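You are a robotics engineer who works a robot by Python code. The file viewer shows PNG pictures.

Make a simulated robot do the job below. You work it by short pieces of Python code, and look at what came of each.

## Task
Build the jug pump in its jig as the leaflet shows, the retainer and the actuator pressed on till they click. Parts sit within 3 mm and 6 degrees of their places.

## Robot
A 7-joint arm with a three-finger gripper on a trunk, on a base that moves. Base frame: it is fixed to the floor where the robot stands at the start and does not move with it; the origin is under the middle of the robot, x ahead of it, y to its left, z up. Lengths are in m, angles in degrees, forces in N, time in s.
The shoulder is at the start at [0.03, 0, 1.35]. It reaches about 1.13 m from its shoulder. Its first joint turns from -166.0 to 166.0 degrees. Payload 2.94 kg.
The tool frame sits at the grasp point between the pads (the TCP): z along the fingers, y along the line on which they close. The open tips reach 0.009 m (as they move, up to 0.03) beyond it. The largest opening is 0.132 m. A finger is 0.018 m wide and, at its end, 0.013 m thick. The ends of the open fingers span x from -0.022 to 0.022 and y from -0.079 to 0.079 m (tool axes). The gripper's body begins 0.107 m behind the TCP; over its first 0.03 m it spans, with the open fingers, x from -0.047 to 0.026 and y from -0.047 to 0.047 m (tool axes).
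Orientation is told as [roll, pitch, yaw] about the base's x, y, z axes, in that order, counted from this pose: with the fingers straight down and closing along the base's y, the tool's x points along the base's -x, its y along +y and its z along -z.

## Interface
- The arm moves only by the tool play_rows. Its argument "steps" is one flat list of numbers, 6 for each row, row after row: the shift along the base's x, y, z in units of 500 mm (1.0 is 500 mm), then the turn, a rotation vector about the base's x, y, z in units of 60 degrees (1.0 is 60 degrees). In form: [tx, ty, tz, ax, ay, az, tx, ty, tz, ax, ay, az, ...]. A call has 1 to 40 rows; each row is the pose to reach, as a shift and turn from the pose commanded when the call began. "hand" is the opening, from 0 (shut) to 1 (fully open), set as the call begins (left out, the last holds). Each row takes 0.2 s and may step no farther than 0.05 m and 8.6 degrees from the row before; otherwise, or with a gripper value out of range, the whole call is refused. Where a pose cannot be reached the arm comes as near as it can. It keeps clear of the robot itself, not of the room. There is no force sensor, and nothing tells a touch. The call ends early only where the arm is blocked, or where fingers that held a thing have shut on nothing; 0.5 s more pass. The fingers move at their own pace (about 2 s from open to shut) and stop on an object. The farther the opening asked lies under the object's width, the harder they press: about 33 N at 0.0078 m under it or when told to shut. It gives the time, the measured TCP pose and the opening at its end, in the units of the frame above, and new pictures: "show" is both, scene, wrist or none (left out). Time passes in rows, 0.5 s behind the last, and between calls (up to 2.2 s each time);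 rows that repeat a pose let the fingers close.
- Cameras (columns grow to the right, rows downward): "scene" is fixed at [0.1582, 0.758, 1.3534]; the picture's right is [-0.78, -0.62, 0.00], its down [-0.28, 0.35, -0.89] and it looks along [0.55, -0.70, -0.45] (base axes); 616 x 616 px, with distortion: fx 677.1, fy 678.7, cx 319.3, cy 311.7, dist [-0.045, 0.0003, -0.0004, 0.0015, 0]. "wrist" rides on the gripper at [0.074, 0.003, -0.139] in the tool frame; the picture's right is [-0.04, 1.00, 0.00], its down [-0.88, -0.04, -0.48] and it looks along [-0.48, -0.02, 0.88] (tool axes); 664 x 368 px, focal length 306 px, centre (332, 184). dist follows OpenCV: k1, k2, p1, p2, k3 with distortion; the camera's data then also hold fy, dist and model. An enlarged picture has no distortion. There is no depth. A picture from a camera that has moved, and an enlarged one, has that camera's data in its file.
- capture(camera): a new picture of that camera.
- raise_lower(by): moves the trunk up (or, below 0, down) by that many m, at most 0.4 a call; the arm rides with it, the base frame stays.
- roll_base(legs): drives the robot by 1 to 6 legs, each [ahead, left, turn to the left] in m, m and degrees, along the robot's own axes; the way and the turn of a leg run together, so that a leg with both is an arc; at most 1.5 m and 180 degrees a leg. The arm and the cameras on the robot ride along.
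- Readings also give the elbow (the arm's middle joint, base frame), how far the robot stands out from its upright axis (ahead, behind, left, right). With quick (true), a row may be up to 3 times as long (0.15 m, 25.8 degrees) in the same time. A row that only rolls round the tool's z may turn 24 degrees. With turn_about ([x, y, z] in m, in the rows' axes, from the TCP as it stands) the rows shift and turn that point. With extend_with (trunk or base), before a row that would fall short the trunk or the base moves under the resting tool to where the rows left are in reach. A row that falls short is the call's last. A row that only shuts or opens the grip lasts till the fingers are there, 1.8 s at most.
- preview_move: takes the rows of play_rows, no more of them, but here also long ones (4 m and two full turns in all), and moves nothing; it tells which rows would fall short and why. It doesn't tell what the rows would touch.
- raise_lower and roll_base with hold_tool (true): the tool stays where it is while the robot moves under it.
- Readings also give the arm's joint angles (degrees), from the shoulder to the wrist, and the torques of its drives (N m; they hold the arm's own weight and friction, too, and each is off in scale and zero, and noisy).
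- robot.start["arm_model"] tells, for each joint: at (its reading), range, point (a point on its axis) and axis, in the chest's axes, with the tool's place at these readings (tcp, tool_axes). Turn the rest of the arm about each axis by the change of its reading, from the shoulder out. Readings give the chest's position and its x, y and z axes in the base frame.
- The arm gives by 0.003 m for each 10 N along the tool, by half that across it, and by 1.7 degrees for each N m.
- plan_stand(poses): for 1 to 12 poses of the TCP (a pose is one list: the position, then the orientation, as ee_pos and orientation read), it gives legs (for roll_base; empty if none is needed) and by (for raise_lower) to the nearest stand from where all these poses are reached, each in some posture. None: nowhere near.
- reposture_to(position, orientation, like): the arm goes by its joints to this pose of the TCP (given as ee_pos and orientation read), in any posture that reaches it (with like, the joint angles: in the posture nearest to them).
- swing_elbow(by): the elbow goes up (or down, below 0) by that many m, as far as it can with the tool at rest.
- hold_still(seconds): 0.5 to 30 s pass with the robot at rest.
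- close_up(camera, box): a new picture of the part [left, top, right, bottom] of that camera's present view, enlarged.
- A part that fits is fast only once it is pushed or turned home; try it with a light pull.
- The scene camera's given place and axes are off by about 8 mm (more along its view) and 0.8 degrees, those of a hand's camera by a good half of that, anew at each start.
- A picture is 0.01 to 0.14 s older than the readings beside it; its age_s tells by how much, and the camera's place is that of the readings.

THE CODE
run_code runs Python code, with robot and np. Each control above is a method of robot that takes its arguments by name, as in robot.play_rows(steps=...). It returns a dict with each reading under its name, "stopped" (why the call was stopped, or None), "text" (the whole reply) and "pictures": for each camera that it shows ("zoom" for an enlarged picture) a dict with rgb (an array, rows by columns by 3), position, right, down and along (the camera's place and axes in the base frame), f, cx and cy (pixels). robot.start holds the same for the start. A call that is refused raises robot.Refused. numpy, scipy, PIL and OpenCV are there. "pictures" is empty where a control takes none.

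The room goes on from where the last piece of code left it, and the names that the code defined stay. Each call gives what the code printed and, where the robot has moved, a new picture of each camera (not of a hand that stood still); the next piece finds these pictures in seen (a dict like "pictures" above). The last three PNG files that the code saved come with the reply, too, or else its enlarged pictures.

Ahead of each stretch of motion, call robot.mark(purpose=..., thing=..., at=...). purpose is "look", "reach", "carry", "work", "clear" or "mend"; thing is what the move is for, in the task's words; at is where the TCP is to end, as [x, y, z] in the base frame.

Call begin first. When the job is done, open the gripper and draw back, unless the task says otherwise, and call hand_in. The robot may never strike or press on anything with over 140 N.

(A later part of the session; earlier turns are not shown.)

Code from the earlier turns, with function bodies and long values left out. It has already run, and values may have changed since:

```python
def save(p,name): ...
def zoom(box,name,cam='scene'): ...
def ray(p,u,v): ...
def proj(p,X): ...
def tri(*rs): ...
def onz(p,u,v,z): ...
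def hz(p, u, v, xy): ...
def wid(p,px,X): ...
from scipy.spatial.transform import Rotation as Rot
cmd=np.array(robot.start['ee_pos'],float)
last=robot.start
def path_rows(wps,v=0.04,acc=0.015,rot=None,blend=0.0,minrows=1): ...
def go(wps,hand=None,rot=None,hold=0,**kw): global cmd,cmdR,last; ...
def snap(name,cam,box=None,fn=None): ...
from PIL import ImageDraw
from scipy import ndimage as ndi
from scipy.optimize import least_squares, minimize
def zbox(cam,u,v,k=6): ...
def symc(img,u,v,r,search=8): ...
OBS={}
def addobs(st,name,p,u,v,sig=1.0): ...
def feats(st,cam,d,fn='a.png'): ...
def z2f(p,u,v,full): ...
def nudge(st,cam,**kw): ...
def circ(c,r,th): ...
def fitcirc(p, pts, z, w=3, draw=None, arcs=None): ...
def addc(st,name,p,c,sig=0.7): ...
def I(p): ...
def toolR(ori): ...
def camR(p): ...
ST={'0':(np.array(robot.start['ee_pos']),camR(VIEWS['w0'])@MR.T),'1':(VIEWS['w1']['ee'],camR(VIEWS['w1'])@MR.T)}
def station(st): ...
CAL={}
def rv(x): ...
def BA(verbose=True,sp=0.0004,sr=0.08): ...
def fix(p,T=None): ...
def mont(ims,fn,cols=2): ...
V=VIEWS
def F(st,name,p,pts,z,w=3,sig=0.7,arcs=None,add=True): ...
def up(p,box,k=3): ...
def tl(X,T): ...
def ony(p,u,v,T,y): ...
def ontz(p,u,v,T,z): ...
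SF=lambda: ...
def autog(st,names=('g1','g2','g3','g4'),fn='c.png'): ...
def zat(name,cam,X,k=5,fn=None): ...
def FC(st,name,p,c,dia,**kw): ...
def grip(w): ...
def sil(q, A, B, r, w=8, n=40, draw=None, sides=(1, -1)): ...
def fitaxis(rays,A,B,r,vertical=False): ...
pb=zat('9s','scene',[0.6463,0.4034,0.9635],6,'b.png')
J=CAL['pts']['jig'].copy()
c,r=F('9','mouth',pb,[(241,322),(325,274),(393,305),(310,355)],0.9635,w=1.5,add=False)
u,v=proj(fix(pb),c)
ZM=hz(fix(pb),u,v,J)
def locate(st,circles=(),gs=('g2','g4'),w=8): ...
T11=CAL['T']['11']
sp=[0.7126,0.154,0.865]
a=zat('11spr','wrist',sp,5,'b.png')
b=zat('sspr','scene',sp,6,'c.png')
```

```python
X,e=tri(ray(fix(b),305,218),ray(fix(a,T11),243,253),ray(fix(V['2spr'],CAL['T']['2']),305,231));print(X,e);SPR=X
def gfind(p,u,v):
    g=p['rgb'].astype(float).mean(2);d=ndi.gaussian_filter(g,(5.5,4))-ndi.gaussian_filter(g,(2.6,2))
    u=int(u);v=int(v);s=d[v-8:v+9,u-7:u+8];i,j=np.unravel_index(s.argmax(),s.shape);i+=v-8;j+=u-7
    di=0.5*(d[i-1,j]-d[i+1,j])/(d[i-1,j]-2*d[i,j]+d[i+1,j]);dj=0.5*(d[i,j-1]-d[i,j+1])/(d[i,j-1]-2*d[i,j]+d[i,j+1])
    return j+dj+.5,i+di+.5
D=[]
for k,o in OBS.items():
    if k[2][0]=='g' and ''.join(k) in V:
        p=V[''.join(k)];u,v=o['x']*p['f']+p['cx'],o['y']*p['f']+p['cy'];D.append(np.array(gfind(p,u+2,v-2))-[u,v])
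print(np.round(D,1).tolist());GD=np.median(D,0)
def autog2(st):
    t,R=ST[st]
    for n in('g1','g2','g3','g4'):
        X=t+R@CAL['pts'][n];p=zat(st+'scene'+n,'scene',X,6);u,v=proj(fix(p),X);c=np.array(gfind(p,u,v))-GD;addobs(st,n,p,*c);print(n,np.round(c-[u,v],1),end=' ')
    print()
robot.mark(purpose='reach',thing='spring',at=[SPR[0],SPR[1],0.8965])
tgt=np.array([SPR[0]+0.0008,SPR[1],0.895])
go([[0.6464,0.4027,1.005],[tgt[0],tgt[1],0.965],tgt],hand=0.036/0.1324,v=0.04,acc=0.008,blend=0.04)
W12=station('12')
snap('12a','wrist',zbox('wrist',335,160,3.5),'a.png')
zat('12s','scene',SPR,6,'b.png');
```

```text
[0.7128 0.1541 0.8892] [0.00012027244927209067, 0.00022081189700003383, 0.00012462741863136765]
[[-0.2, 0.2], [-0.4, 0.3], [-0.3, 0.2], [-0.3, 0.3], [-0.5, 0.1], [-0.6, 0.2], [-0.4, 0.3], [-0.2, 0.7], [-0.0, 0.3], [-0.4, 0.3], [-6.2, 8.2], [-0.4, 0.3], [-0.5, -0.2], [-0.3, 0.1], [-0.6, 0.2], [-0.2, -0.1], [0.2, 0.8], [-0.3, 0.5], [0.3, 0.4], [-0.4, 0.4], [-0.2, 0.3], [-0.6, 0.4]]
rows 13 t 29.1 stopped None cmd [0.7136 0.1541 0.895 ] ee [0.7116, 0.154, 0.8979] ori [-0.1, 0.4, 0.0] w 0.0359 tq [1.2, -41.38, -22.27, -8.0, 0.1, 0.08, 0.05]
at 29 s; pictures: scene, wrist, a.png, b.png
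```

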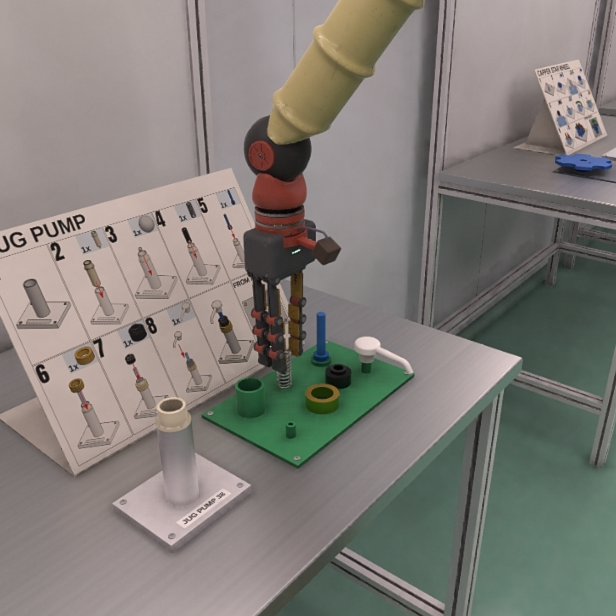

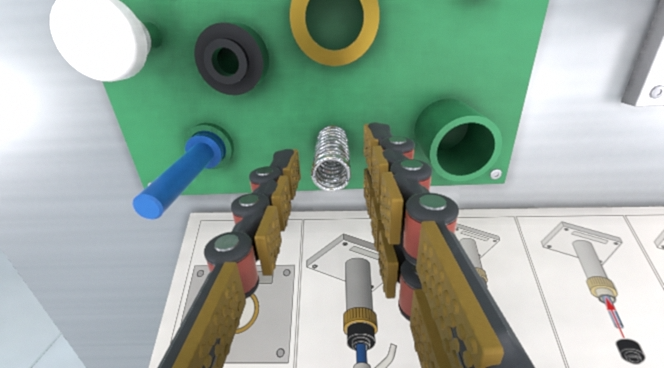

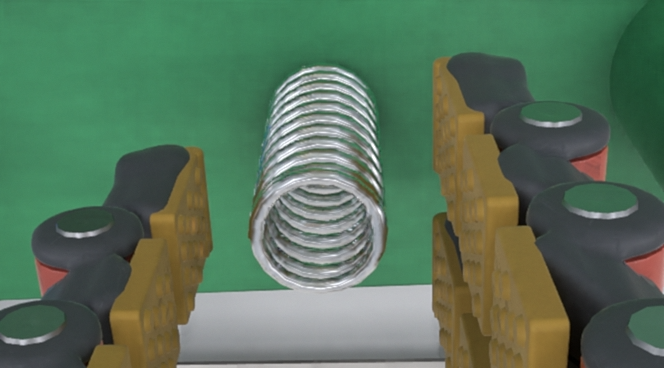

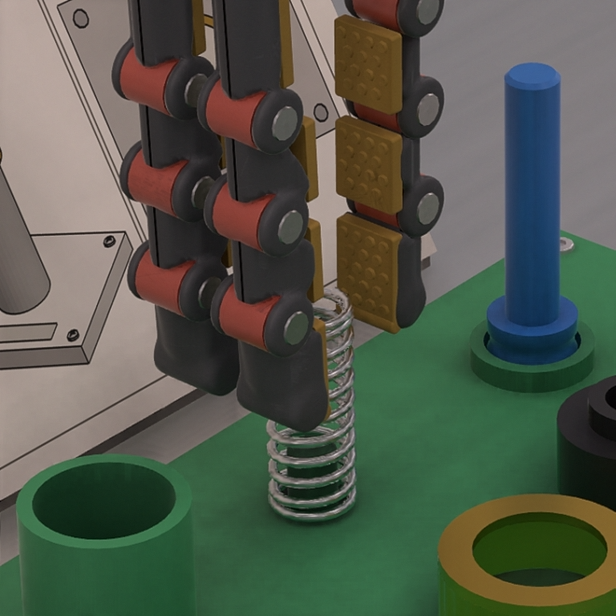

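```python
def gfind(p,u,v):
    g=p['rgb'].astype(float).mean(2);gs=ndi.gaussian_filter(g,1.0)
    d=ndi.gaussian_filter(g,(5.5,4))-ndi.gaussian_filter(g,(2.6,2))
    mx=(d==ndi.maximum_filter(d,5));ii,jj=np.nonzero(mx);k=(abs(ii-v)<14)&(abs(jj-u)<14);ii=ii[k];jj=jj[k]
    th=np.linspace(0,2*np.pi,12,endpoint=False)
    def ring(i,j): return min(max(ndi.map_coordinates(gs,[i+1.3*r*np.sin(t)*np.ones(1),j+r*np.cos(t)*np.ones(1)],order=1)[0] for r in(4,5,6,7,8)) for t in th)-gs[i,j]
    m=np.argmax([ring(i,j) for i,j in zip(ii,jj)]);i,j=ii[m],jj[m]
    di=0.5*(d[i-1,j]-d[i+1,j])/(d[i-1,j]-2*d[i,j]+d[i+1,j]);dj=0.5*(d[i,j-1]-d[i,j+1])/(d[i,j-1]-2*d[i,j]+d[i,j+1])
    return j+dj+.5,i+di+.5
ims=[];autog2('12');locate('12',[('ret',0.0146),('collar',0.046)])
q=fix(W12);feats('12','wrist',{n:tuple(proj(q,CAL['pts'][n]))+(7,) for n in('t_fl',)},'b.png')
BA(False);T12=CAL['T']['12'];print(T12[0],tl(SPR,T12))
w=fix(V['12a'],T12);print(ontz(w,317,232,T12,tl(SPR,T12)[2]),wid(w,135,SPR))
ims.append(I(zat('12pis','wrist',CAL['pts']['pis'],4)));ims.append(I(snap('12act','wrist',zbox('wrist',105,40,3.5))));mont(ims,'a.png')
```

```text
g1 [-1.6  1.9] g2 [-1.9  1.9] g3 [-1.6  2.1] g4 [-1.7  1.9] 
12 wrist ret [0.658  0.0984 0.8594] 14.82 0.02
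12 wrist collar [0.6398 0.1582 0.8545] 46.41 0.22
[0.7115 0.1545 0.8978] [-0.0013 -0.0004  0.0086]
[-0.001  -0.0005  0.0086] 0.020590109729462635
at 29 s; pictures: b.png, a.png
```

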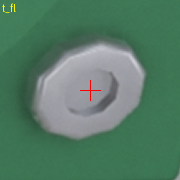

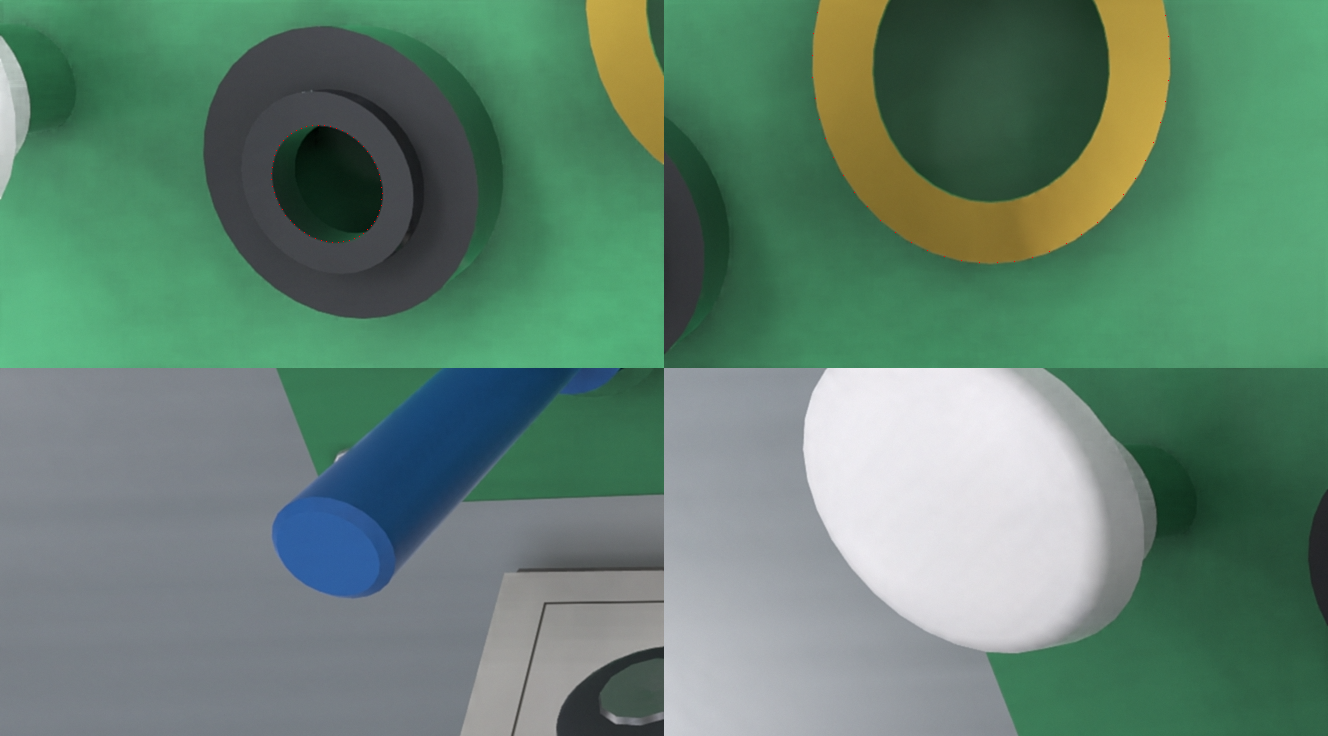

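```python
addobs('12','pis',V['12pis'],328,184,2)
robot.mark(purpose='reach',thing='spring',at=[SPR[0],SPR[1],0.896])
go(cmd+[0.0011,-0.0004,-0.002],hand=0.016/0.1324,hold=2)
assert 0.018<last['grip_width']<0.023
robot.mark(purpose='carry',thing='spring',at=[0.6461,0.4035,0.985])
go([[cmd[0],cmd[1],0.95],[0.70,0.21,1.035],[0.6472,0.4030,1.034],[0.6472,0.4030,1.026]],v=0.04,acc=0.007,blend=0.04)
W13=station('13')
snap('13a','wrist',zbox('wrist',335,145,3.5),'a.png')
zat('13s','scene',[0.6461,0.4035,0.98],6,'b.png');
```

```text
rows 3 t 29.9 stopped None cmd [0.7147 0.1537 0.893 ] ee [0.7125, 0.1539, 0.8948] ori [-0.1, 0.2, 0.0] w 0.0209 tq [0.32, -40.89, -22.23, -7.93, 0.13, 0.0, 0.08]
rows 14 t 33.1 stopped None cmd [0.6472 0.403  1.026 ] ee [0.6438, 0.4038, 1.0264] ori [-0.1, 0.2, 0.0] w 0.0203 tq [0.45, -40.71, -24.56, -10.71, 0.22, 0.08, 0.08]
at 33 s; pictures: scene, wrist, a.png, b.png
```

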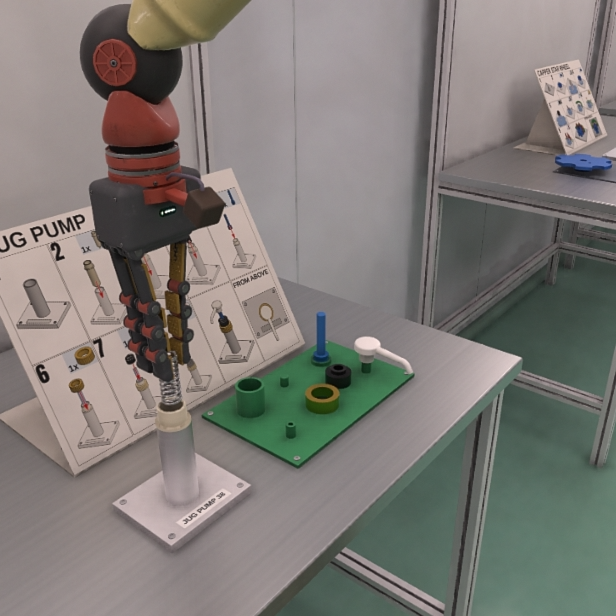

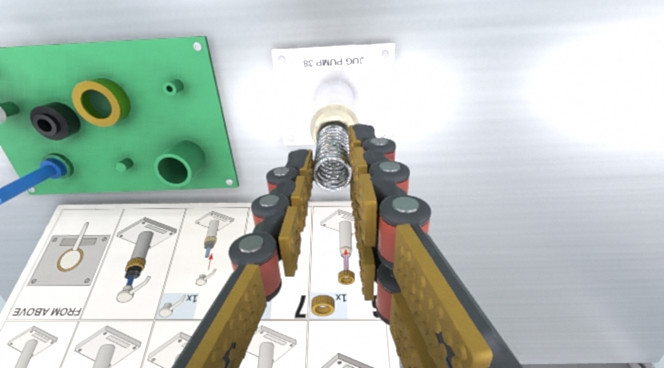

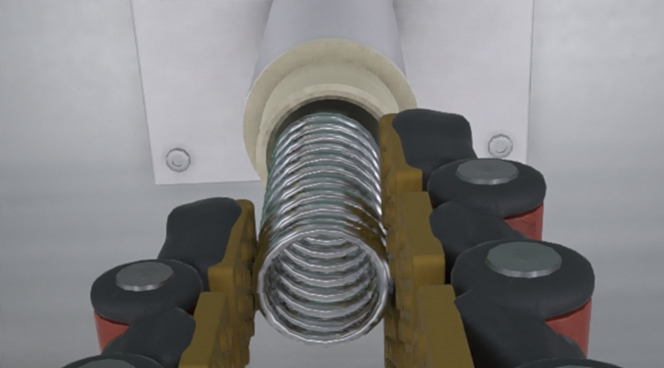

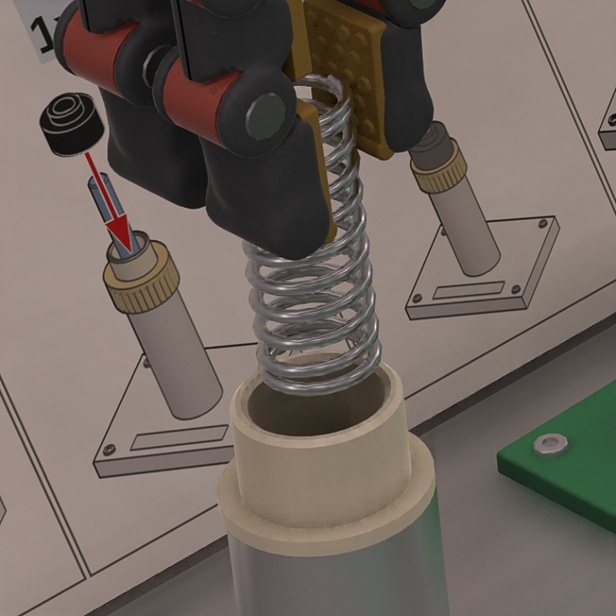

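```python
ims=[];autog2('13');locate('13',[('ret',0.0146),('collar',0.046)])
BA(False);T13=CAL['T']['13'];J=CAL['pts']['jig'].copy();print(T13[0],J)
p=snap('13b','wrist',zbox('wrist',334,130,6));w=fix(p,T13);im=I(p)
c,r,e=fitcirc(w,proj(w,circ(np.array([J[0],J[1],0.9413]),0.0189,np.linspace(0,6,8))),0.9413,w=6,arcs=[(185,350)],draw=im);print('flange',c,r,e)
s=fix(V['13s']);w0=fix(V['13a'],T13)
o,d=ray(s,319.5,357)
for z in (0.968,0.969,0.970,0.971): print(z,onz(s,319.5,357,z),onz(w0,324,111,z)+[0.0105,0,0])
print('top',onz(w0,322,286,T13[0][2]-0.0058))
im.save('a.png');save(up(V['13s'],(210,270,430,450),4),'b.png')
```

```text
g1 [ -3.2 -10.3] g2 [ -3.3 -11.5] g3 [ -3.  -10.3] g4 [ -2.9 -10.7] 
13 wrist ret [0.6562 0.1009 0.8595] 14.57 0.03
13 wrist collar [0.6382 0.1605 0.8545] 46.24 0.07
[0.6444 0.4036 1.0275] [0.6462 0.4035 0.941 ]
flange [0.6454 0.4042 0.9413] 0.01853717489390026 0.3759614411948551
0.968 [0.647  0.4018 0.968 ] [0.6445 0.4038 0.968 ]
0.969 [0.6457 0.4027 0.969 ] [0.6442 0.4038 0.969 ]
0.97 [0.6445 0.4036 0.97  ] [0.6439 0.4038 0.97  ]
0.971 [0.6432 0.4045 0.971 ] [0.6436 0.4039 0.971 ]
top [0.6442 0.4039 1.0217]
at 33 s; pictures: a.png, b.png
```

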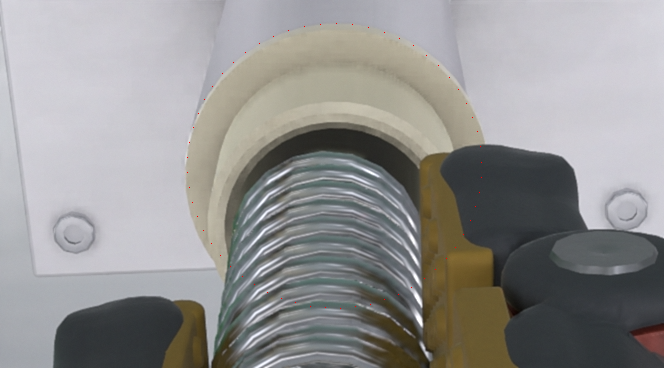

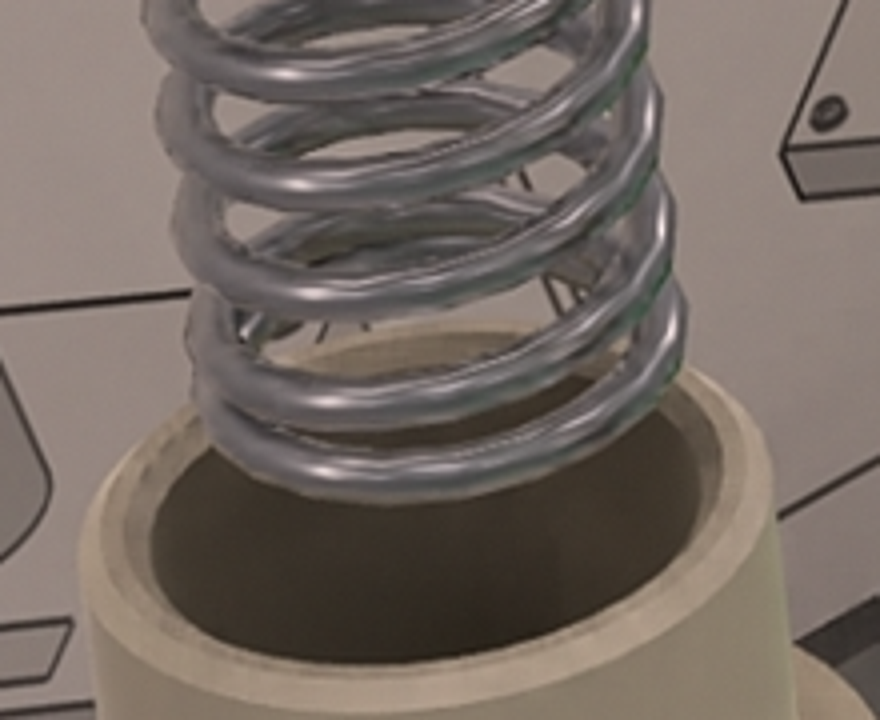

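```python
ims=[]
F('8','mouth',V['9s'],[(241,322),(325,274),(393,305),(310,355)],0.962,w=1.5)
def fitfixed(q,c,r,arcs,w=4,draw=None):
    # centre of a horizontal circle of known radius and height from edge arcs
    g=ndi.gaussian_filter(q['rgb'].astype(float),(0.8,0.8,0));c=np.array(c,float);th=np.linspace(0,2*np.pi,240,endpoint=False)
    uv=proj(q,circ(c,r,th))-proj(q,c);an=np.degrees(np.arctan2(uv[:,1],uv[:,0]));th=th[np.any([((an-a)%360)<=((b-a)%360) for a,b in arcs],0)]
    samp=lambda P:np.stack([ndi.map_coordinates(g[...,ch],[P[...,1]-.5,P[...,0]-.5],order=3,mode='nearest') for ch in range(3)],-1)
    for it in range(2):
        uv=proj(q,circ(c,r,th));t=proj(q,circ(c,r,th+1e-3))-uv;n=np.c_[t[:,1],-t[:,0]];n/=np.linalg.norm(n,axis=1)[:,None]
        ww=w if it==0 else min(w,2.5);k=np.arange(-ww,ww+.01,.25);Pp=uv[:,None,:]+k[None,:,None]*n[:,None,:]
        gr=np.linalg.norm(samp(Pp+.5*n[:,None,:])-samp(Pp-.5*n[:,None,:]),axis=-1);i=gr.argmax(1);ok=(i>0)&(i<len(k)-1);E=Pp[np.arange(len(th)),i][ok]
        Q=np.array([onz(q,u,v,c[2])[:2] for u,v in E]);sc=np.linalg.norm(c-q['position'])/q['f']
        res=least_squares(lambda s:(np.linalg.norm(Q-s,axis=1)-r)/sc,c[:2],loss='cauchy',f_scale=0.5,x_scale=1e-3);c[:2]=res.x
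    if draw is not None: dcirc(draw,q,c,r)
    return c,float(np.median(abs(res.fun)))
def dcirc(im,q,c,r,col=(255,0,0),n=120):
    dr=ImageDraw.Draw(im)
    for u,v in proj(q,circ(np.array(c,float),r,np.linspace(0,2*np.pi,n))): dr.point((u-.5,v-.5),fill=col)
# bore diameter (lower edge of chamfer) from the view of station 3
w3=fix(V['3body'],CAL['T']['3']);Bd=CAL['pts']['body']
print(fitcirc(w3,[(241,184),(330,102),(422,182),(332,264)],Bd[2]-0.0012,w=2),Bd)
w11=fix(V['11a'],CAL['T']['11']);im=I(w11);print(fitcirc(w11,[(327,119),(252,160),(327,270),(382,142)],0.9608,w=3,arcs=[(215,310),(50,140)],draw=im));ims.append(im)
w=fix(V['13b'],T13);im=I(w);print(fitcirc(w,[(335,128),(224,232),(420,171),(260,160)],0.9608,w=3,arcs=[(180,320)],draw=im));ims.append(im)
print(fitfixed(w,[J[0],J[1],0.9608],0.0118,[(180,320)],w=6))
mont(ims[1:],'a.png',1)
```

```text
8 scene mouth [0.6453 0.4027 0.962 ] 25.87 0.05
(array([0.7074, 0.2291, 0.9469]), np.float64(0.011947560755526325), 0.017267289800482546) [0.7073 0.229  0.9481]
(array([0.6464, 0.4047, 0.9608]), np.float64(0.011975847691175547), 0.040529867035105284)
(array([0.6466, 0.4041, 0.9608]), np.float64(0.012748294529068598), 0.29614249844251206)
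(array([0.6456, 0.4034, 0.9608]), 0.5175040785313403)
at 33 s; pictures: a.png
```

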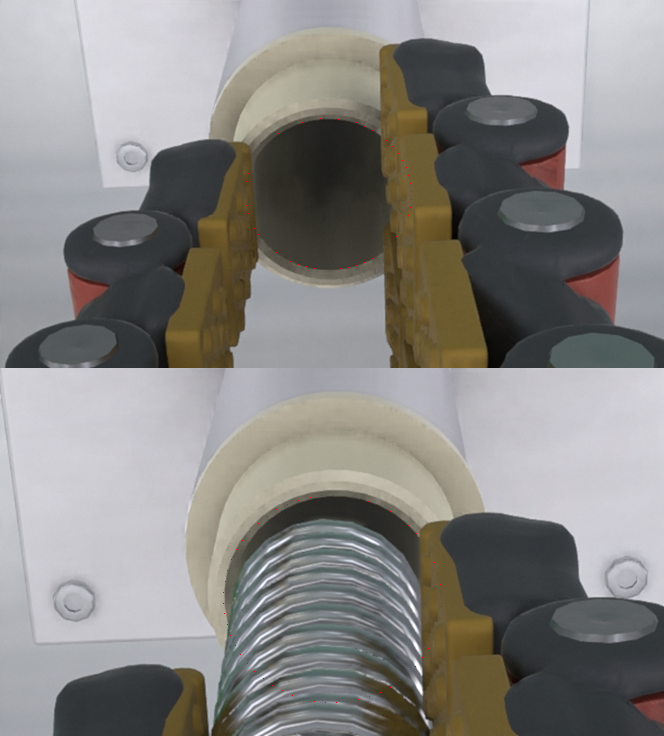

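```python
del OBS[('8','scene','mouth')]
robot.mark(purpose='carry',thing='spring',at=[0.6456,0.403,0.9845])
c0=cmd.copy()
go([c0+[0.0013,-0.0007,-0.003],c0+[0.0013,-0.0007,-0.043]],v=0.01,acc=0.003)
W14=station('14')
snap('14a','wrist',zbox('wrist',335,160,4),'a.png')
zat('14s','scene',[0.6461,0.4035,0.965],6,'b.png');
```

```text
rows 7 t 34.7 stopped None cmd [0.6485 0.4023 0.983 ] ee [0.6466, 0.4004, 0.9845] ori [0.0, 0.2, 0.0] w 0.0203 tq [1.15, -42.11, -24.66, -9.47, 0.19, 0.09, 0.1]
at 35 s; pictures: scene, wrist, a.png, b.png
```

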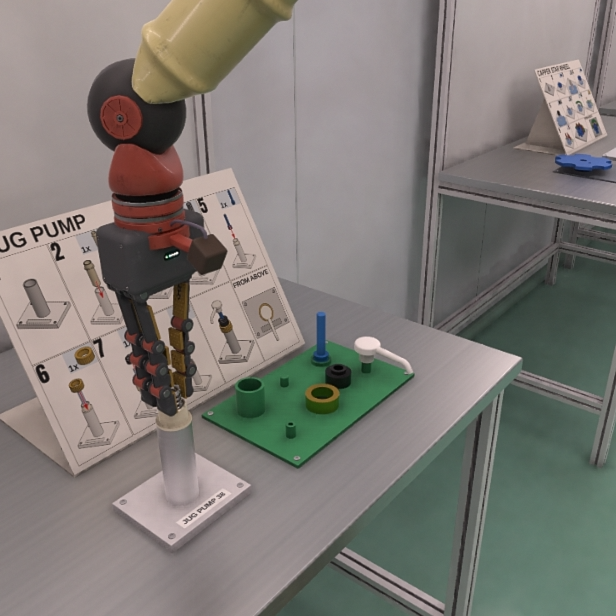

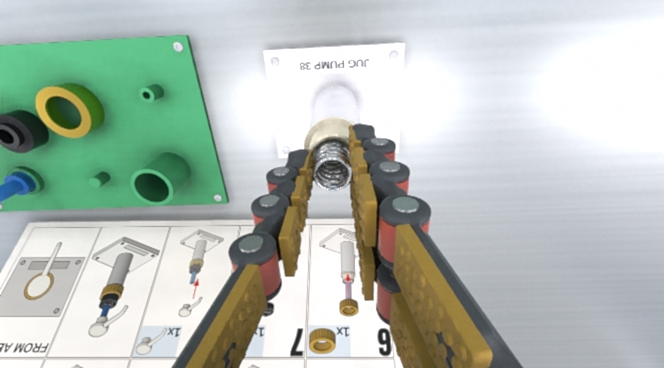

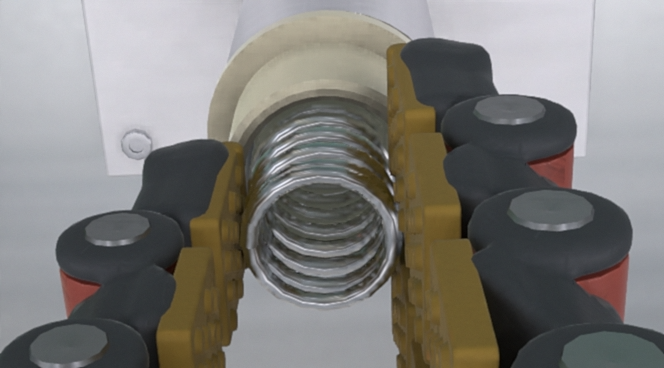

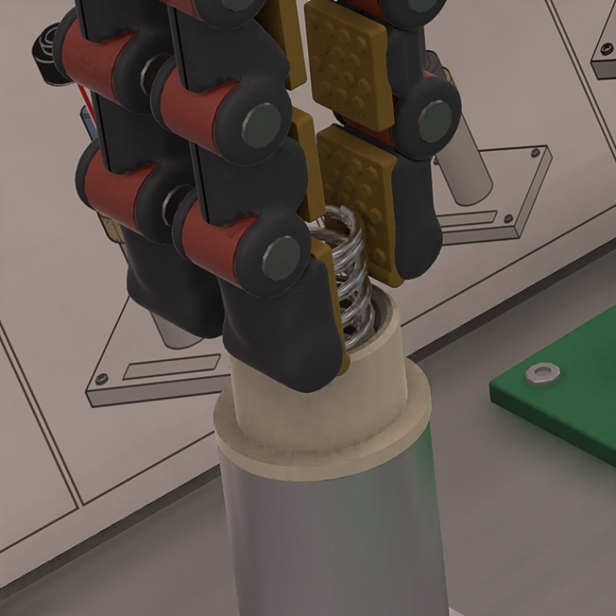

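```python
robot.mark(purpose='clear',thing='spring',at=[0.646,0.403,0.9845])
grip(0.028)
snap('15a','wrist',zbox('wrist',335,160,4),'a.png')
zat('15s','scene',[0.6461,0.4035,0.965],6,'b.png');print(CAL['pts']['pis'])
```

```text
rows 1 t 35.7 stopped None cmd [0.6485 0.4023 0.983 ] ee [0.6479, 0.4011, 0.9834] ori [-0.1, 0.2, 0.0] w 0.0276 tq [0.89, -41.51, -23.54, -9.8, 0.13, 0.05, 0.24]
[0.7131 0.0692 0.9175]
at 36 s; pictures: scene, wrist, a.png, b.png
```

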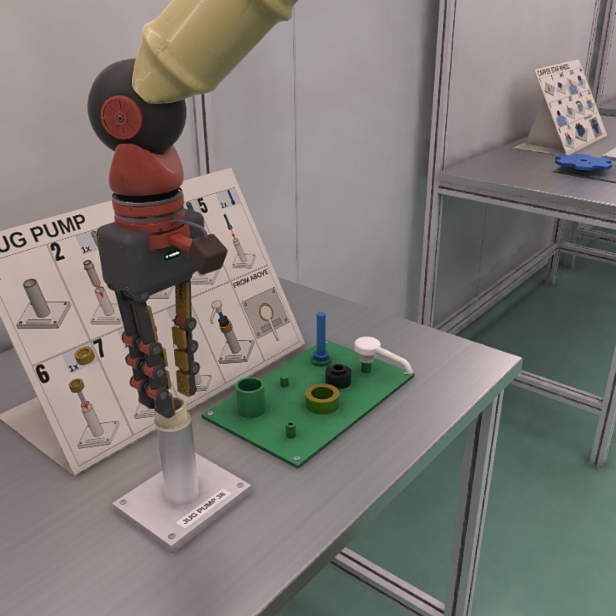

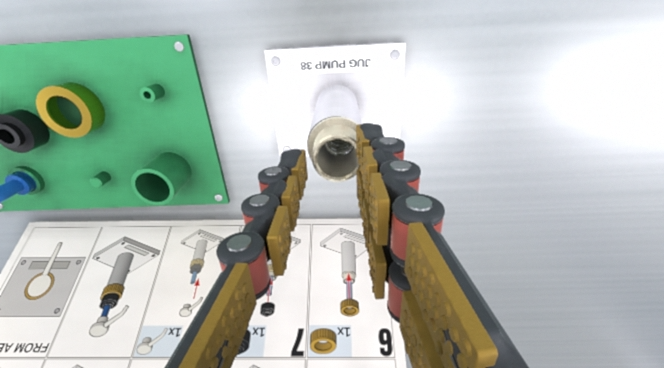

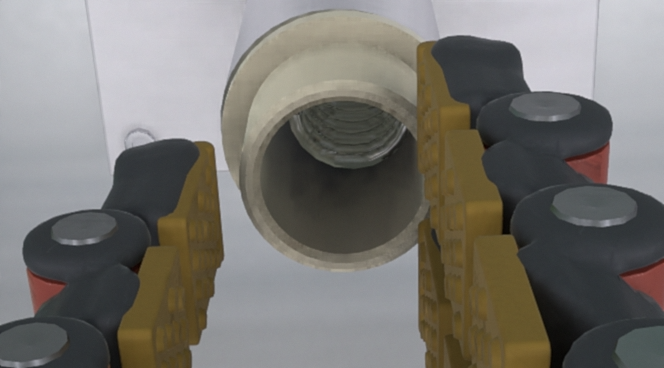

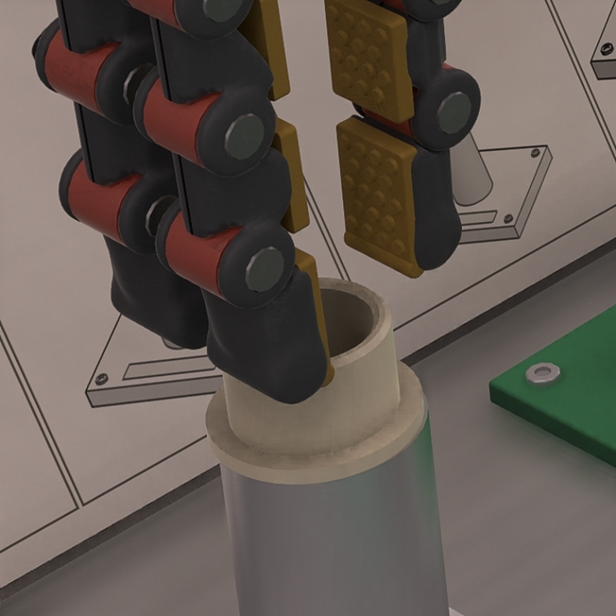

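```python
W15=station('15');ims=[];autog2('15');locate('15',[('collar',0.046)]);BA(False);T15=CAL['T']['15'];print(T15[0])
w=fix(V['15a'],T15);print(fitcirc(w,[(261,178),(345,97),(345,254),(410,130)],0.9608,w=3,arcs=[(60,320)]))
o,d=ray(w,348,168);print('spring top',o+d*(0.6462+0.0105-o[0])/d[0])
PI=CAL['pts']['pis'].copy()
robot.mark(purpose='reach',thing='piston',at=[PI[0],PI[1],0.916])
tgt=np.array([PI[0]+0.002,PI[1],0.9145])
go([[cmd[0],cmd[1],1.015],[tgt[0],tgt[1],0.985],tgt],v=0.042,acc=0.007,blend=0.04)
W16=station('16')
snap('16a','wrist',zbox('wrist',335,165,3.5),'a.png')
zat('16s','scene',PI-[0,0,0.02],6,'b.png');zat('16j','scene',[0.6461,0.4035,0.965],6,'c.png');
```

```text
g1 [ 1.6 -9.7] g2 [ 2.1 -9.6] g3 [ 0.9 -9.1] g4 [ 1.7 -9.1] 
15 wrist collar [0.6395 0.1598 0.8544] 46.26 0.08
[0.6479 0.4008 0.9844]
(array([0.6469, 0.4041, 0.9608]), np.float64(0.01190819255951918), 0.023014558687854455)
spring top [0.6567 0.4045 0.9336]
rows 16 t 39.3 stopped None cmd [0.7151 0.0692 0.9145] ee [0.7137, 0.0706, 0.9159] ori [0.0, 0.2, 0.1] w 0.0276 tq [1.47, -39.76, -23.14, -8.46, 0.07, 0.16, 0.15]
at 39 s; pictures: scene, wrist, a.png, b.png, c.png
```

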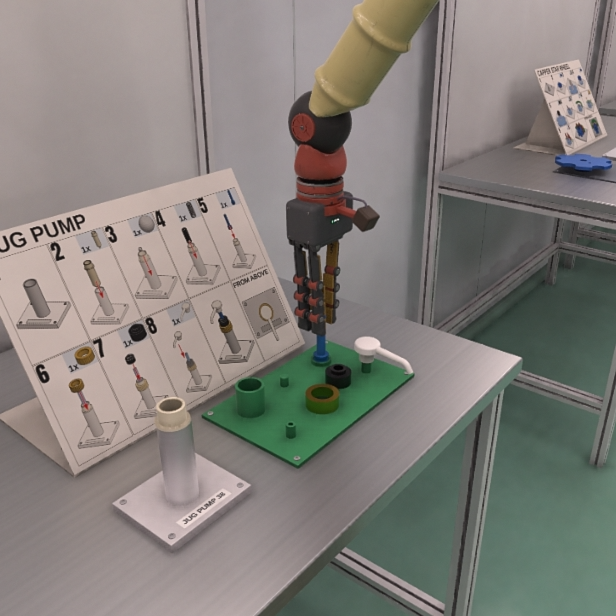

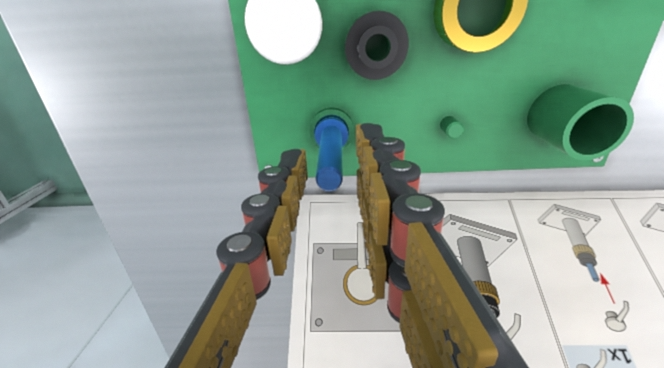

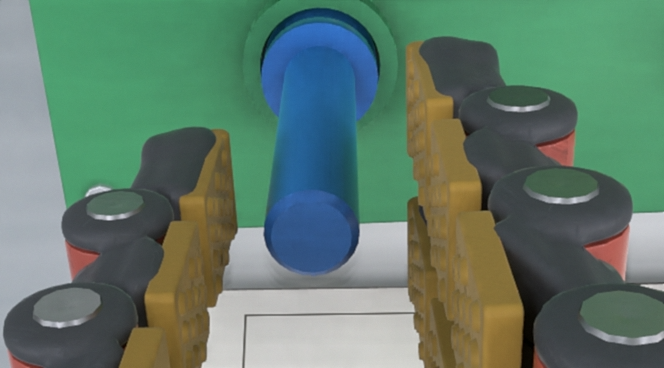

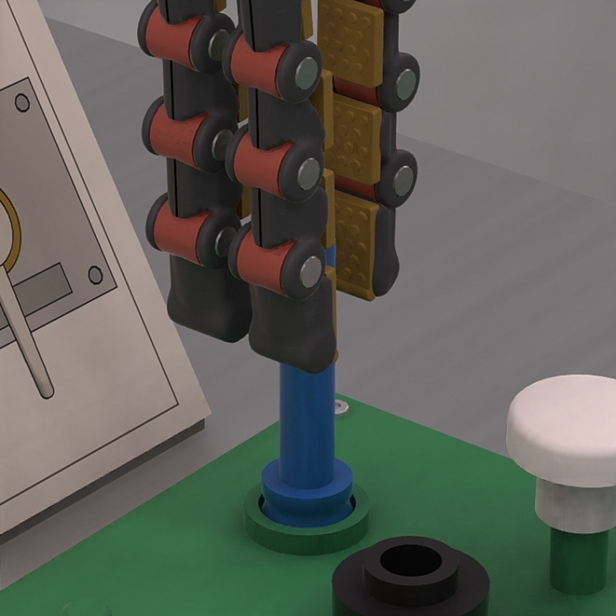

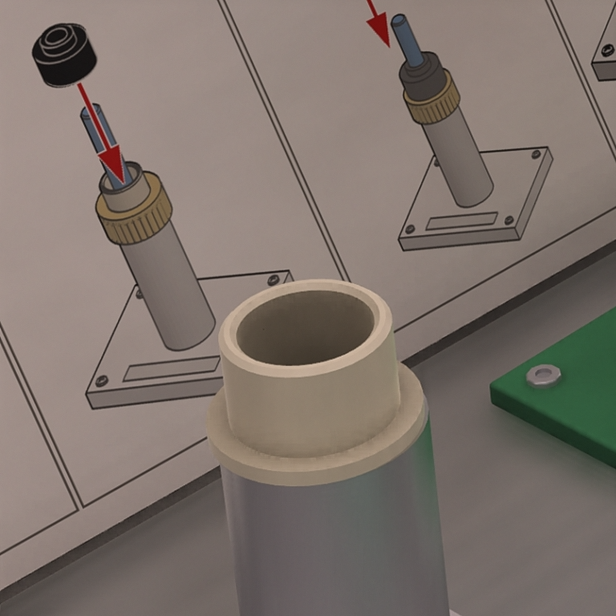

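```python
ims=[];autog2('16');locate('16',[('ret',0.0146),('collar',0.046)]);addobs('16','pis',V['16a'],311,233.5,2)
BA(False);T16=CAL['T']['16'];PI=CAL['pts']['pis'].copy();print(T16[0],PI,tl(PI,T16))
FC('16','mouth',V['16j'],[0.647,0.4042,0.962],0.0258,w=3,add=False)
ims.append(I(snap('16act','wrist',zbox('wrist',284,40,4))));mont(ims,'a.png')
```

```text
g1 [-0.5 -2.6] g2 [-0.3 -2.9] g3 [ 0.  -2.7] g4 [-0.1 -3.1] 
16 wrist ret [0.658  0.0992 0.8594] 14.76 0.01
16 wrist collar [0.64   0.1588 0.8544] 46.21 0.2
[0.7136 0.0704 0.9164] [0.713  0.0693 0.9174] [ 0.0006 -0.0011 -0.001 ]
16 scene mouth [0.6468 0.4042 0.962 ] 26.95 0.37
at 39 s; pictures: a.png
```

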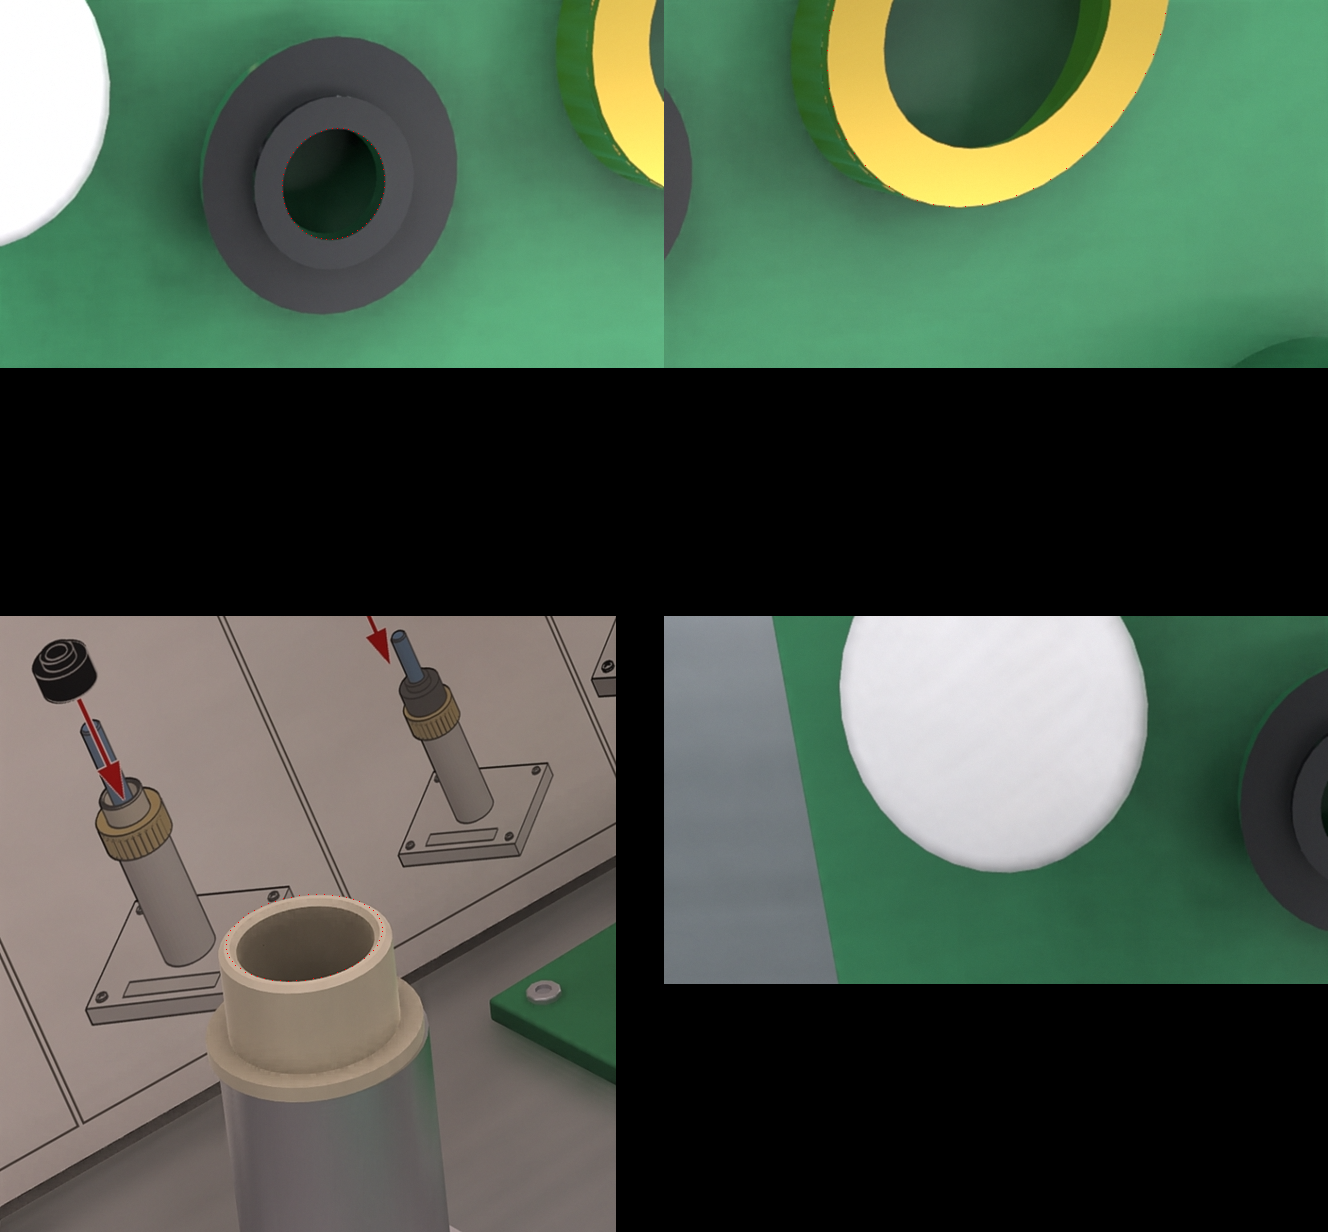

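```python
robot.mark(purpose='reach',thing='piston',at=[PI[0],PI[1],0.916])
go(cmd+[-0.0005,-0.0011,0],hand=0.006/0.1324,hold=2)
assert 0.010<last['grip_width']<0.017
robot.mark(purpose='carry',thing='piston',at=[0.6465,0.4038,1.014])
go([[cmd[0],cmd[1],0.97],[0.70,0.14,1.06],[0.6485,0.4038,1.06],[0.6485,0.4038,1.048]],v=0.042,acc=0.007,blend=0.04)
W17=station('17')
snap('17a','wrist',zbox('wrist',335,140,3.2),'a.png')
zat('17s','scene',[0.6461,0.4035,0.99],6,'b.png');
```

```text
rows 3 t 40.2 stopped None cmd [0.7146 0.0681 0.9145] ee [0.7139, 0.0679, 0.9161] ori [-0.1, 0.2, 0.1] w 0.0129 tq [0.95, -39.17, -22.53, -8.77, 0.18, 0.11, 0.2]
rows 16 t 43.8 stopped None cmd [0.6485 0.4038 1.048 ] ee [0.6483, 0.4054, 1.0491] ori [-0.1, 0.0, 0.0] w 0.0125 tq [0.96, -40.6, -24.52, -10.87, 0.1, 0.41, 0.08]
at 44 s; pictures: scene, wrist, a.png, b.png
```

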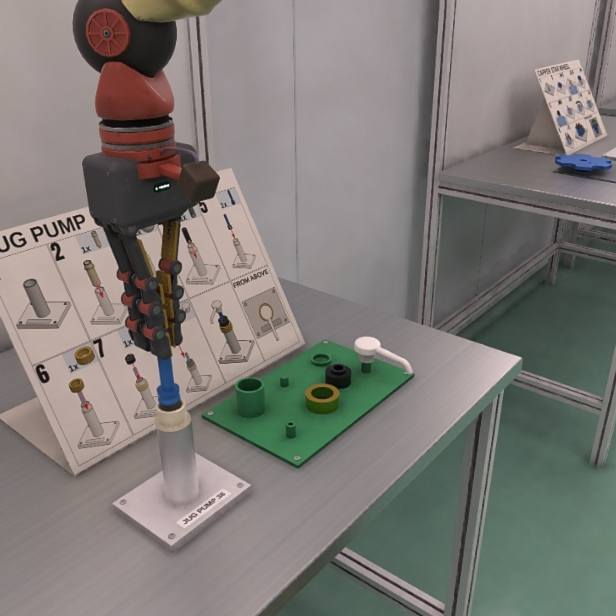

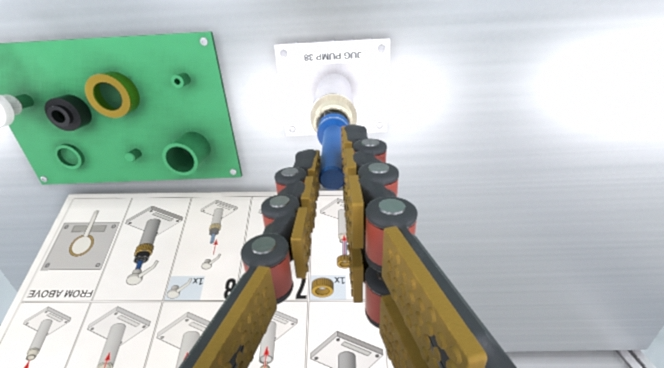

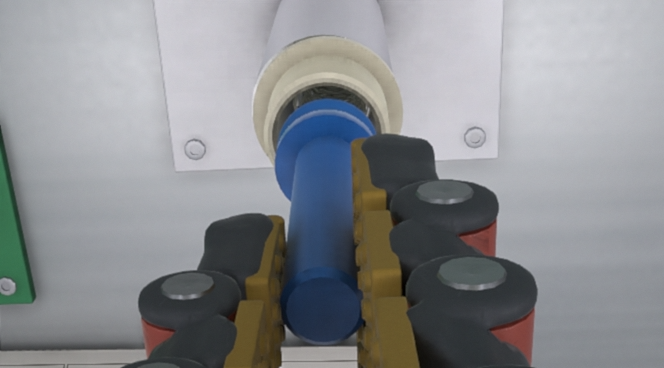

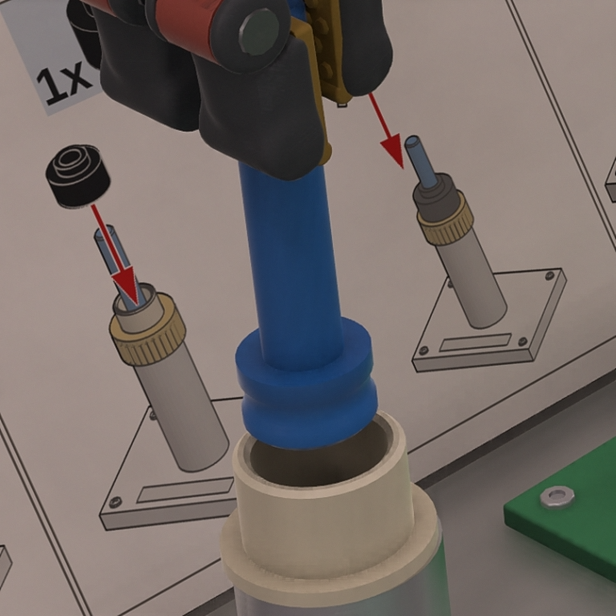

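```python
ims=[];autog2('17');locate('17',[('ret',0.0146),('collar',0.046)]);BA(False);T17=CAL['T']['17'];print(T17[0],CAL['pts']['jig'])
p=snap('17b','wrist',zbox('wrist',334,122,6));w=fix(p,T17);s=fix(V['17s']);i1=I(s);i2=I(w)
zb_=T17[0][2]-0.0802
print('scene bottom',fitcirc(s,[(244,418),(310,447),(377,402),(350,437)],zb_,w=3,arcs=[(0,175)],draw=i1))
print('wrist bore',fitfixed(w,[0.6469,0.4041,0.9608],0.01195,[(185,345)],w=5,draw=i2))
print('wrist bottom',fitfixed(w,[0.648,0.405,zb_],0.0114,[(200,335)],w=6,draw=i2))
A=[0.648,0.405,0.99];B=[0.648,0.405,1.012];w0=fix(V['17a'],T17)
fitaxis(sil(s,A,B,0.0067,draw=i1)+sil(w0,A,[0.648,0.405,1.02],0.0067,w=5,sides=(-1,)),A,B,0.0067)
print('top',onz(w0,321,310,T17[0][2]+0.001))
i1.save('a.png');i2.save('b.png')
```

```text
g1 [4.4 3.6] g2 [4.7 2.9] g3 [4.8 3.1] g4 [5.7 2.6] 
17 wrist ret [0.6585 0.1002 0.8594] 14.63 0.02
17 wrist collar [0.6404 0.16   0.8543] 46.44 0.02
[0.6478 0.4048 1.0489] [0.6462 0.4037 0.9409]
scene bottom (array([0.6475, 0.4049, 0.9687]), np.float64(0.011446695630470426), 0.31787244155814265)
wrist bore (array([0.6465, 0.404 , 0.9608]), 0.574509534924558)
wrist bottom (array([0.6474, 0.4051, 0.9687]), 0.34751509329794444)
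axis [0.6491 0.4037 0.99  ] [0.6491 0.4038 1.012 ] dia 13.92 res [ 0.01 -0.01  0.01 -0.01 -0.    0.  ]
top [0.6471 0.4051 1.0499]
at 44 s; pictures: a.png, b.png
```

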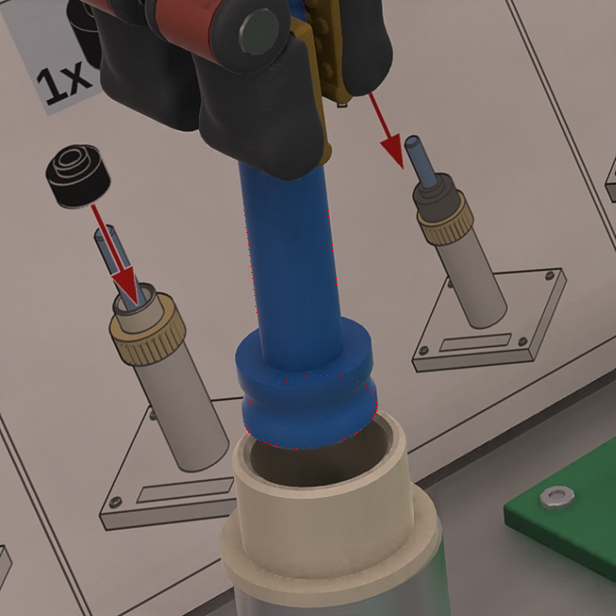

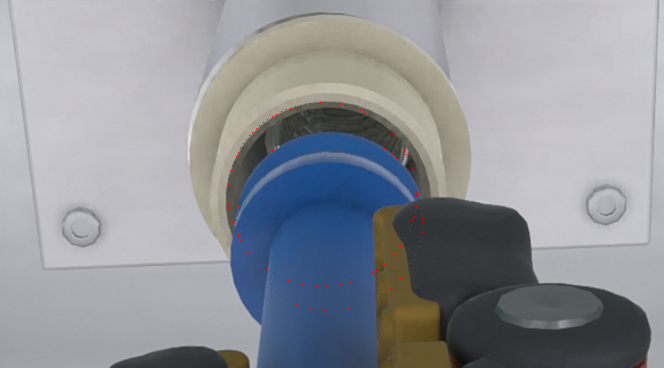

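```python
robot.mark(purpose='carry',thing='piston',at=[0.6468,0.4037,1.015])
go([[0.6478,0.4032,1.045],[0.6478,0.4032,1.0143]],v=0.008,acc=0.003)
W18=station('18')
snap('18a','wrist',zbox('wrist',335,150,3.2),'a.png')
zat('18s','scene',[0.6461,0.4035,0.98],6,'b.png');
```

```text
rows 6 t 45.3 stopped None cmd [0.6478 0.4032 1.0143] ee [0.6455, 0.4038, 1.0156] ori [-0.1, -0.1, 0.0] w 0.0125 tq [1.12, -41.55, -24.48, -10.01, 0.17, 0.06, 0.1]
at 45 s; pictures: scene, wrist, a.png, b.png
```

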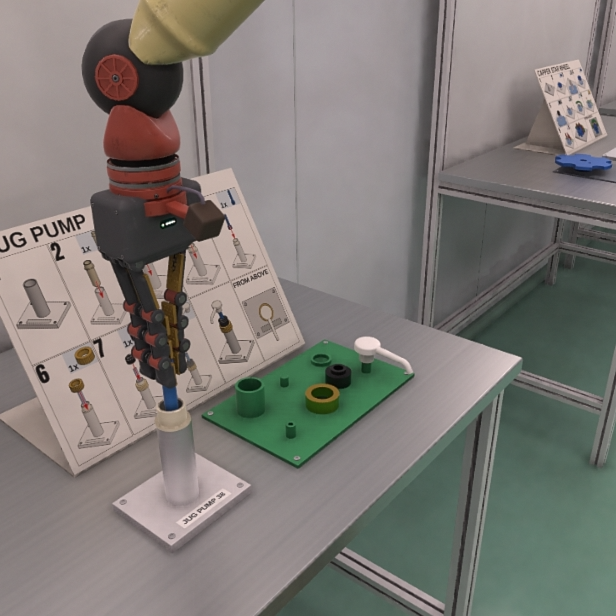

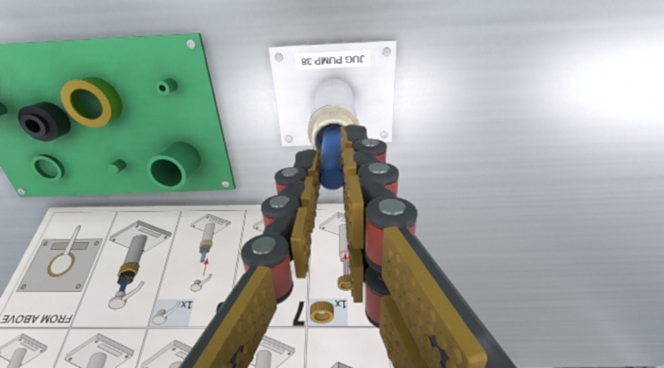

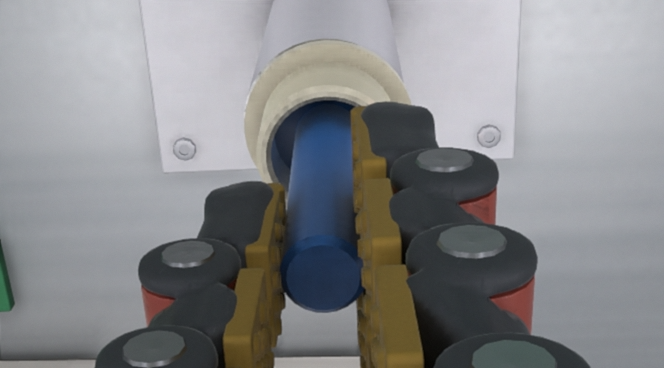

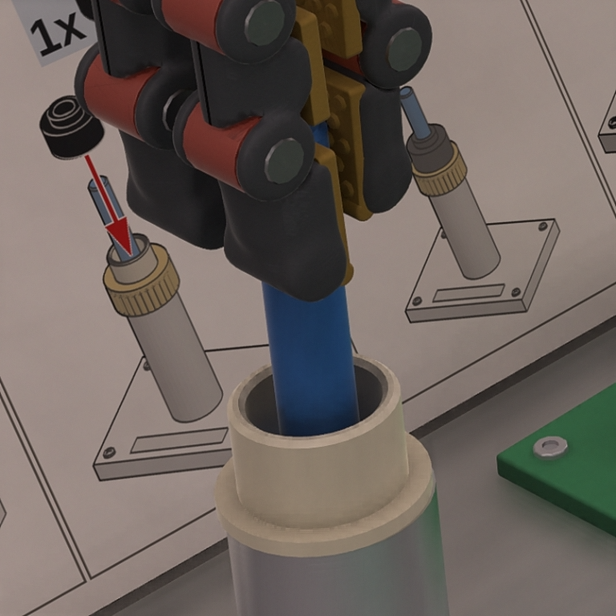

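```python
robot.mark(purpose='clear',thing='piston',at=[0.6465,0.4037,1.06])
grip(0.060)
snap('19a','wrist',zbox('wrist',335,150,3.2));zat('19s','scene',[0.6461,0.4035,0.985],6,'c.png')
CO=CAL['pts']['collar'].copy();yaw=lambda a:Rot.from_euler('z',a,degrees=True)
robot.mark(purpose='reach',thing='collar',at=[CO[0],CO[1],0.861])
tgt=np.array([CO[0]+0.0012,CO[1],0.8597])
go([[cmd[0],cmd[1],1.075],[0.644,0.30,1.06],[tgt[0],tgt[1],0.94],tgt],rot=yaw(-20),v=0.042,acc=0.008,blend=0.03)
W20=station('20')
snap('20a','wrist',zbox('wrist',335,165,2.5),'a.png')
zat('20s','scene',[0.6461,0.4035,0.985],6,'b.png');
```

```text
rows 1 t 46.7 stopped None cmd [0.6478 0.4032 1.0143] ee [0.646, 0.4035, 1.0156] ori [-0.2, 0.1, 0.0] w 0.059 tq [0.67, -40.6, -23.92, -9.87, 0.2, 0.13, 0.12]
rows 15 t 50.2 stopped None cmd [0.6409 0.1588 0.8597] ee [0.6395, 0.1613, 0.8725] ori [1.0, -0.1, -19.6] w 0.0603 tq [4.15, -25.08, -12.92, -3.86, -0.85, -0.43, 0.34]
at 50 s; pictures: scene, wrist, c.png, a.png, b.png
```

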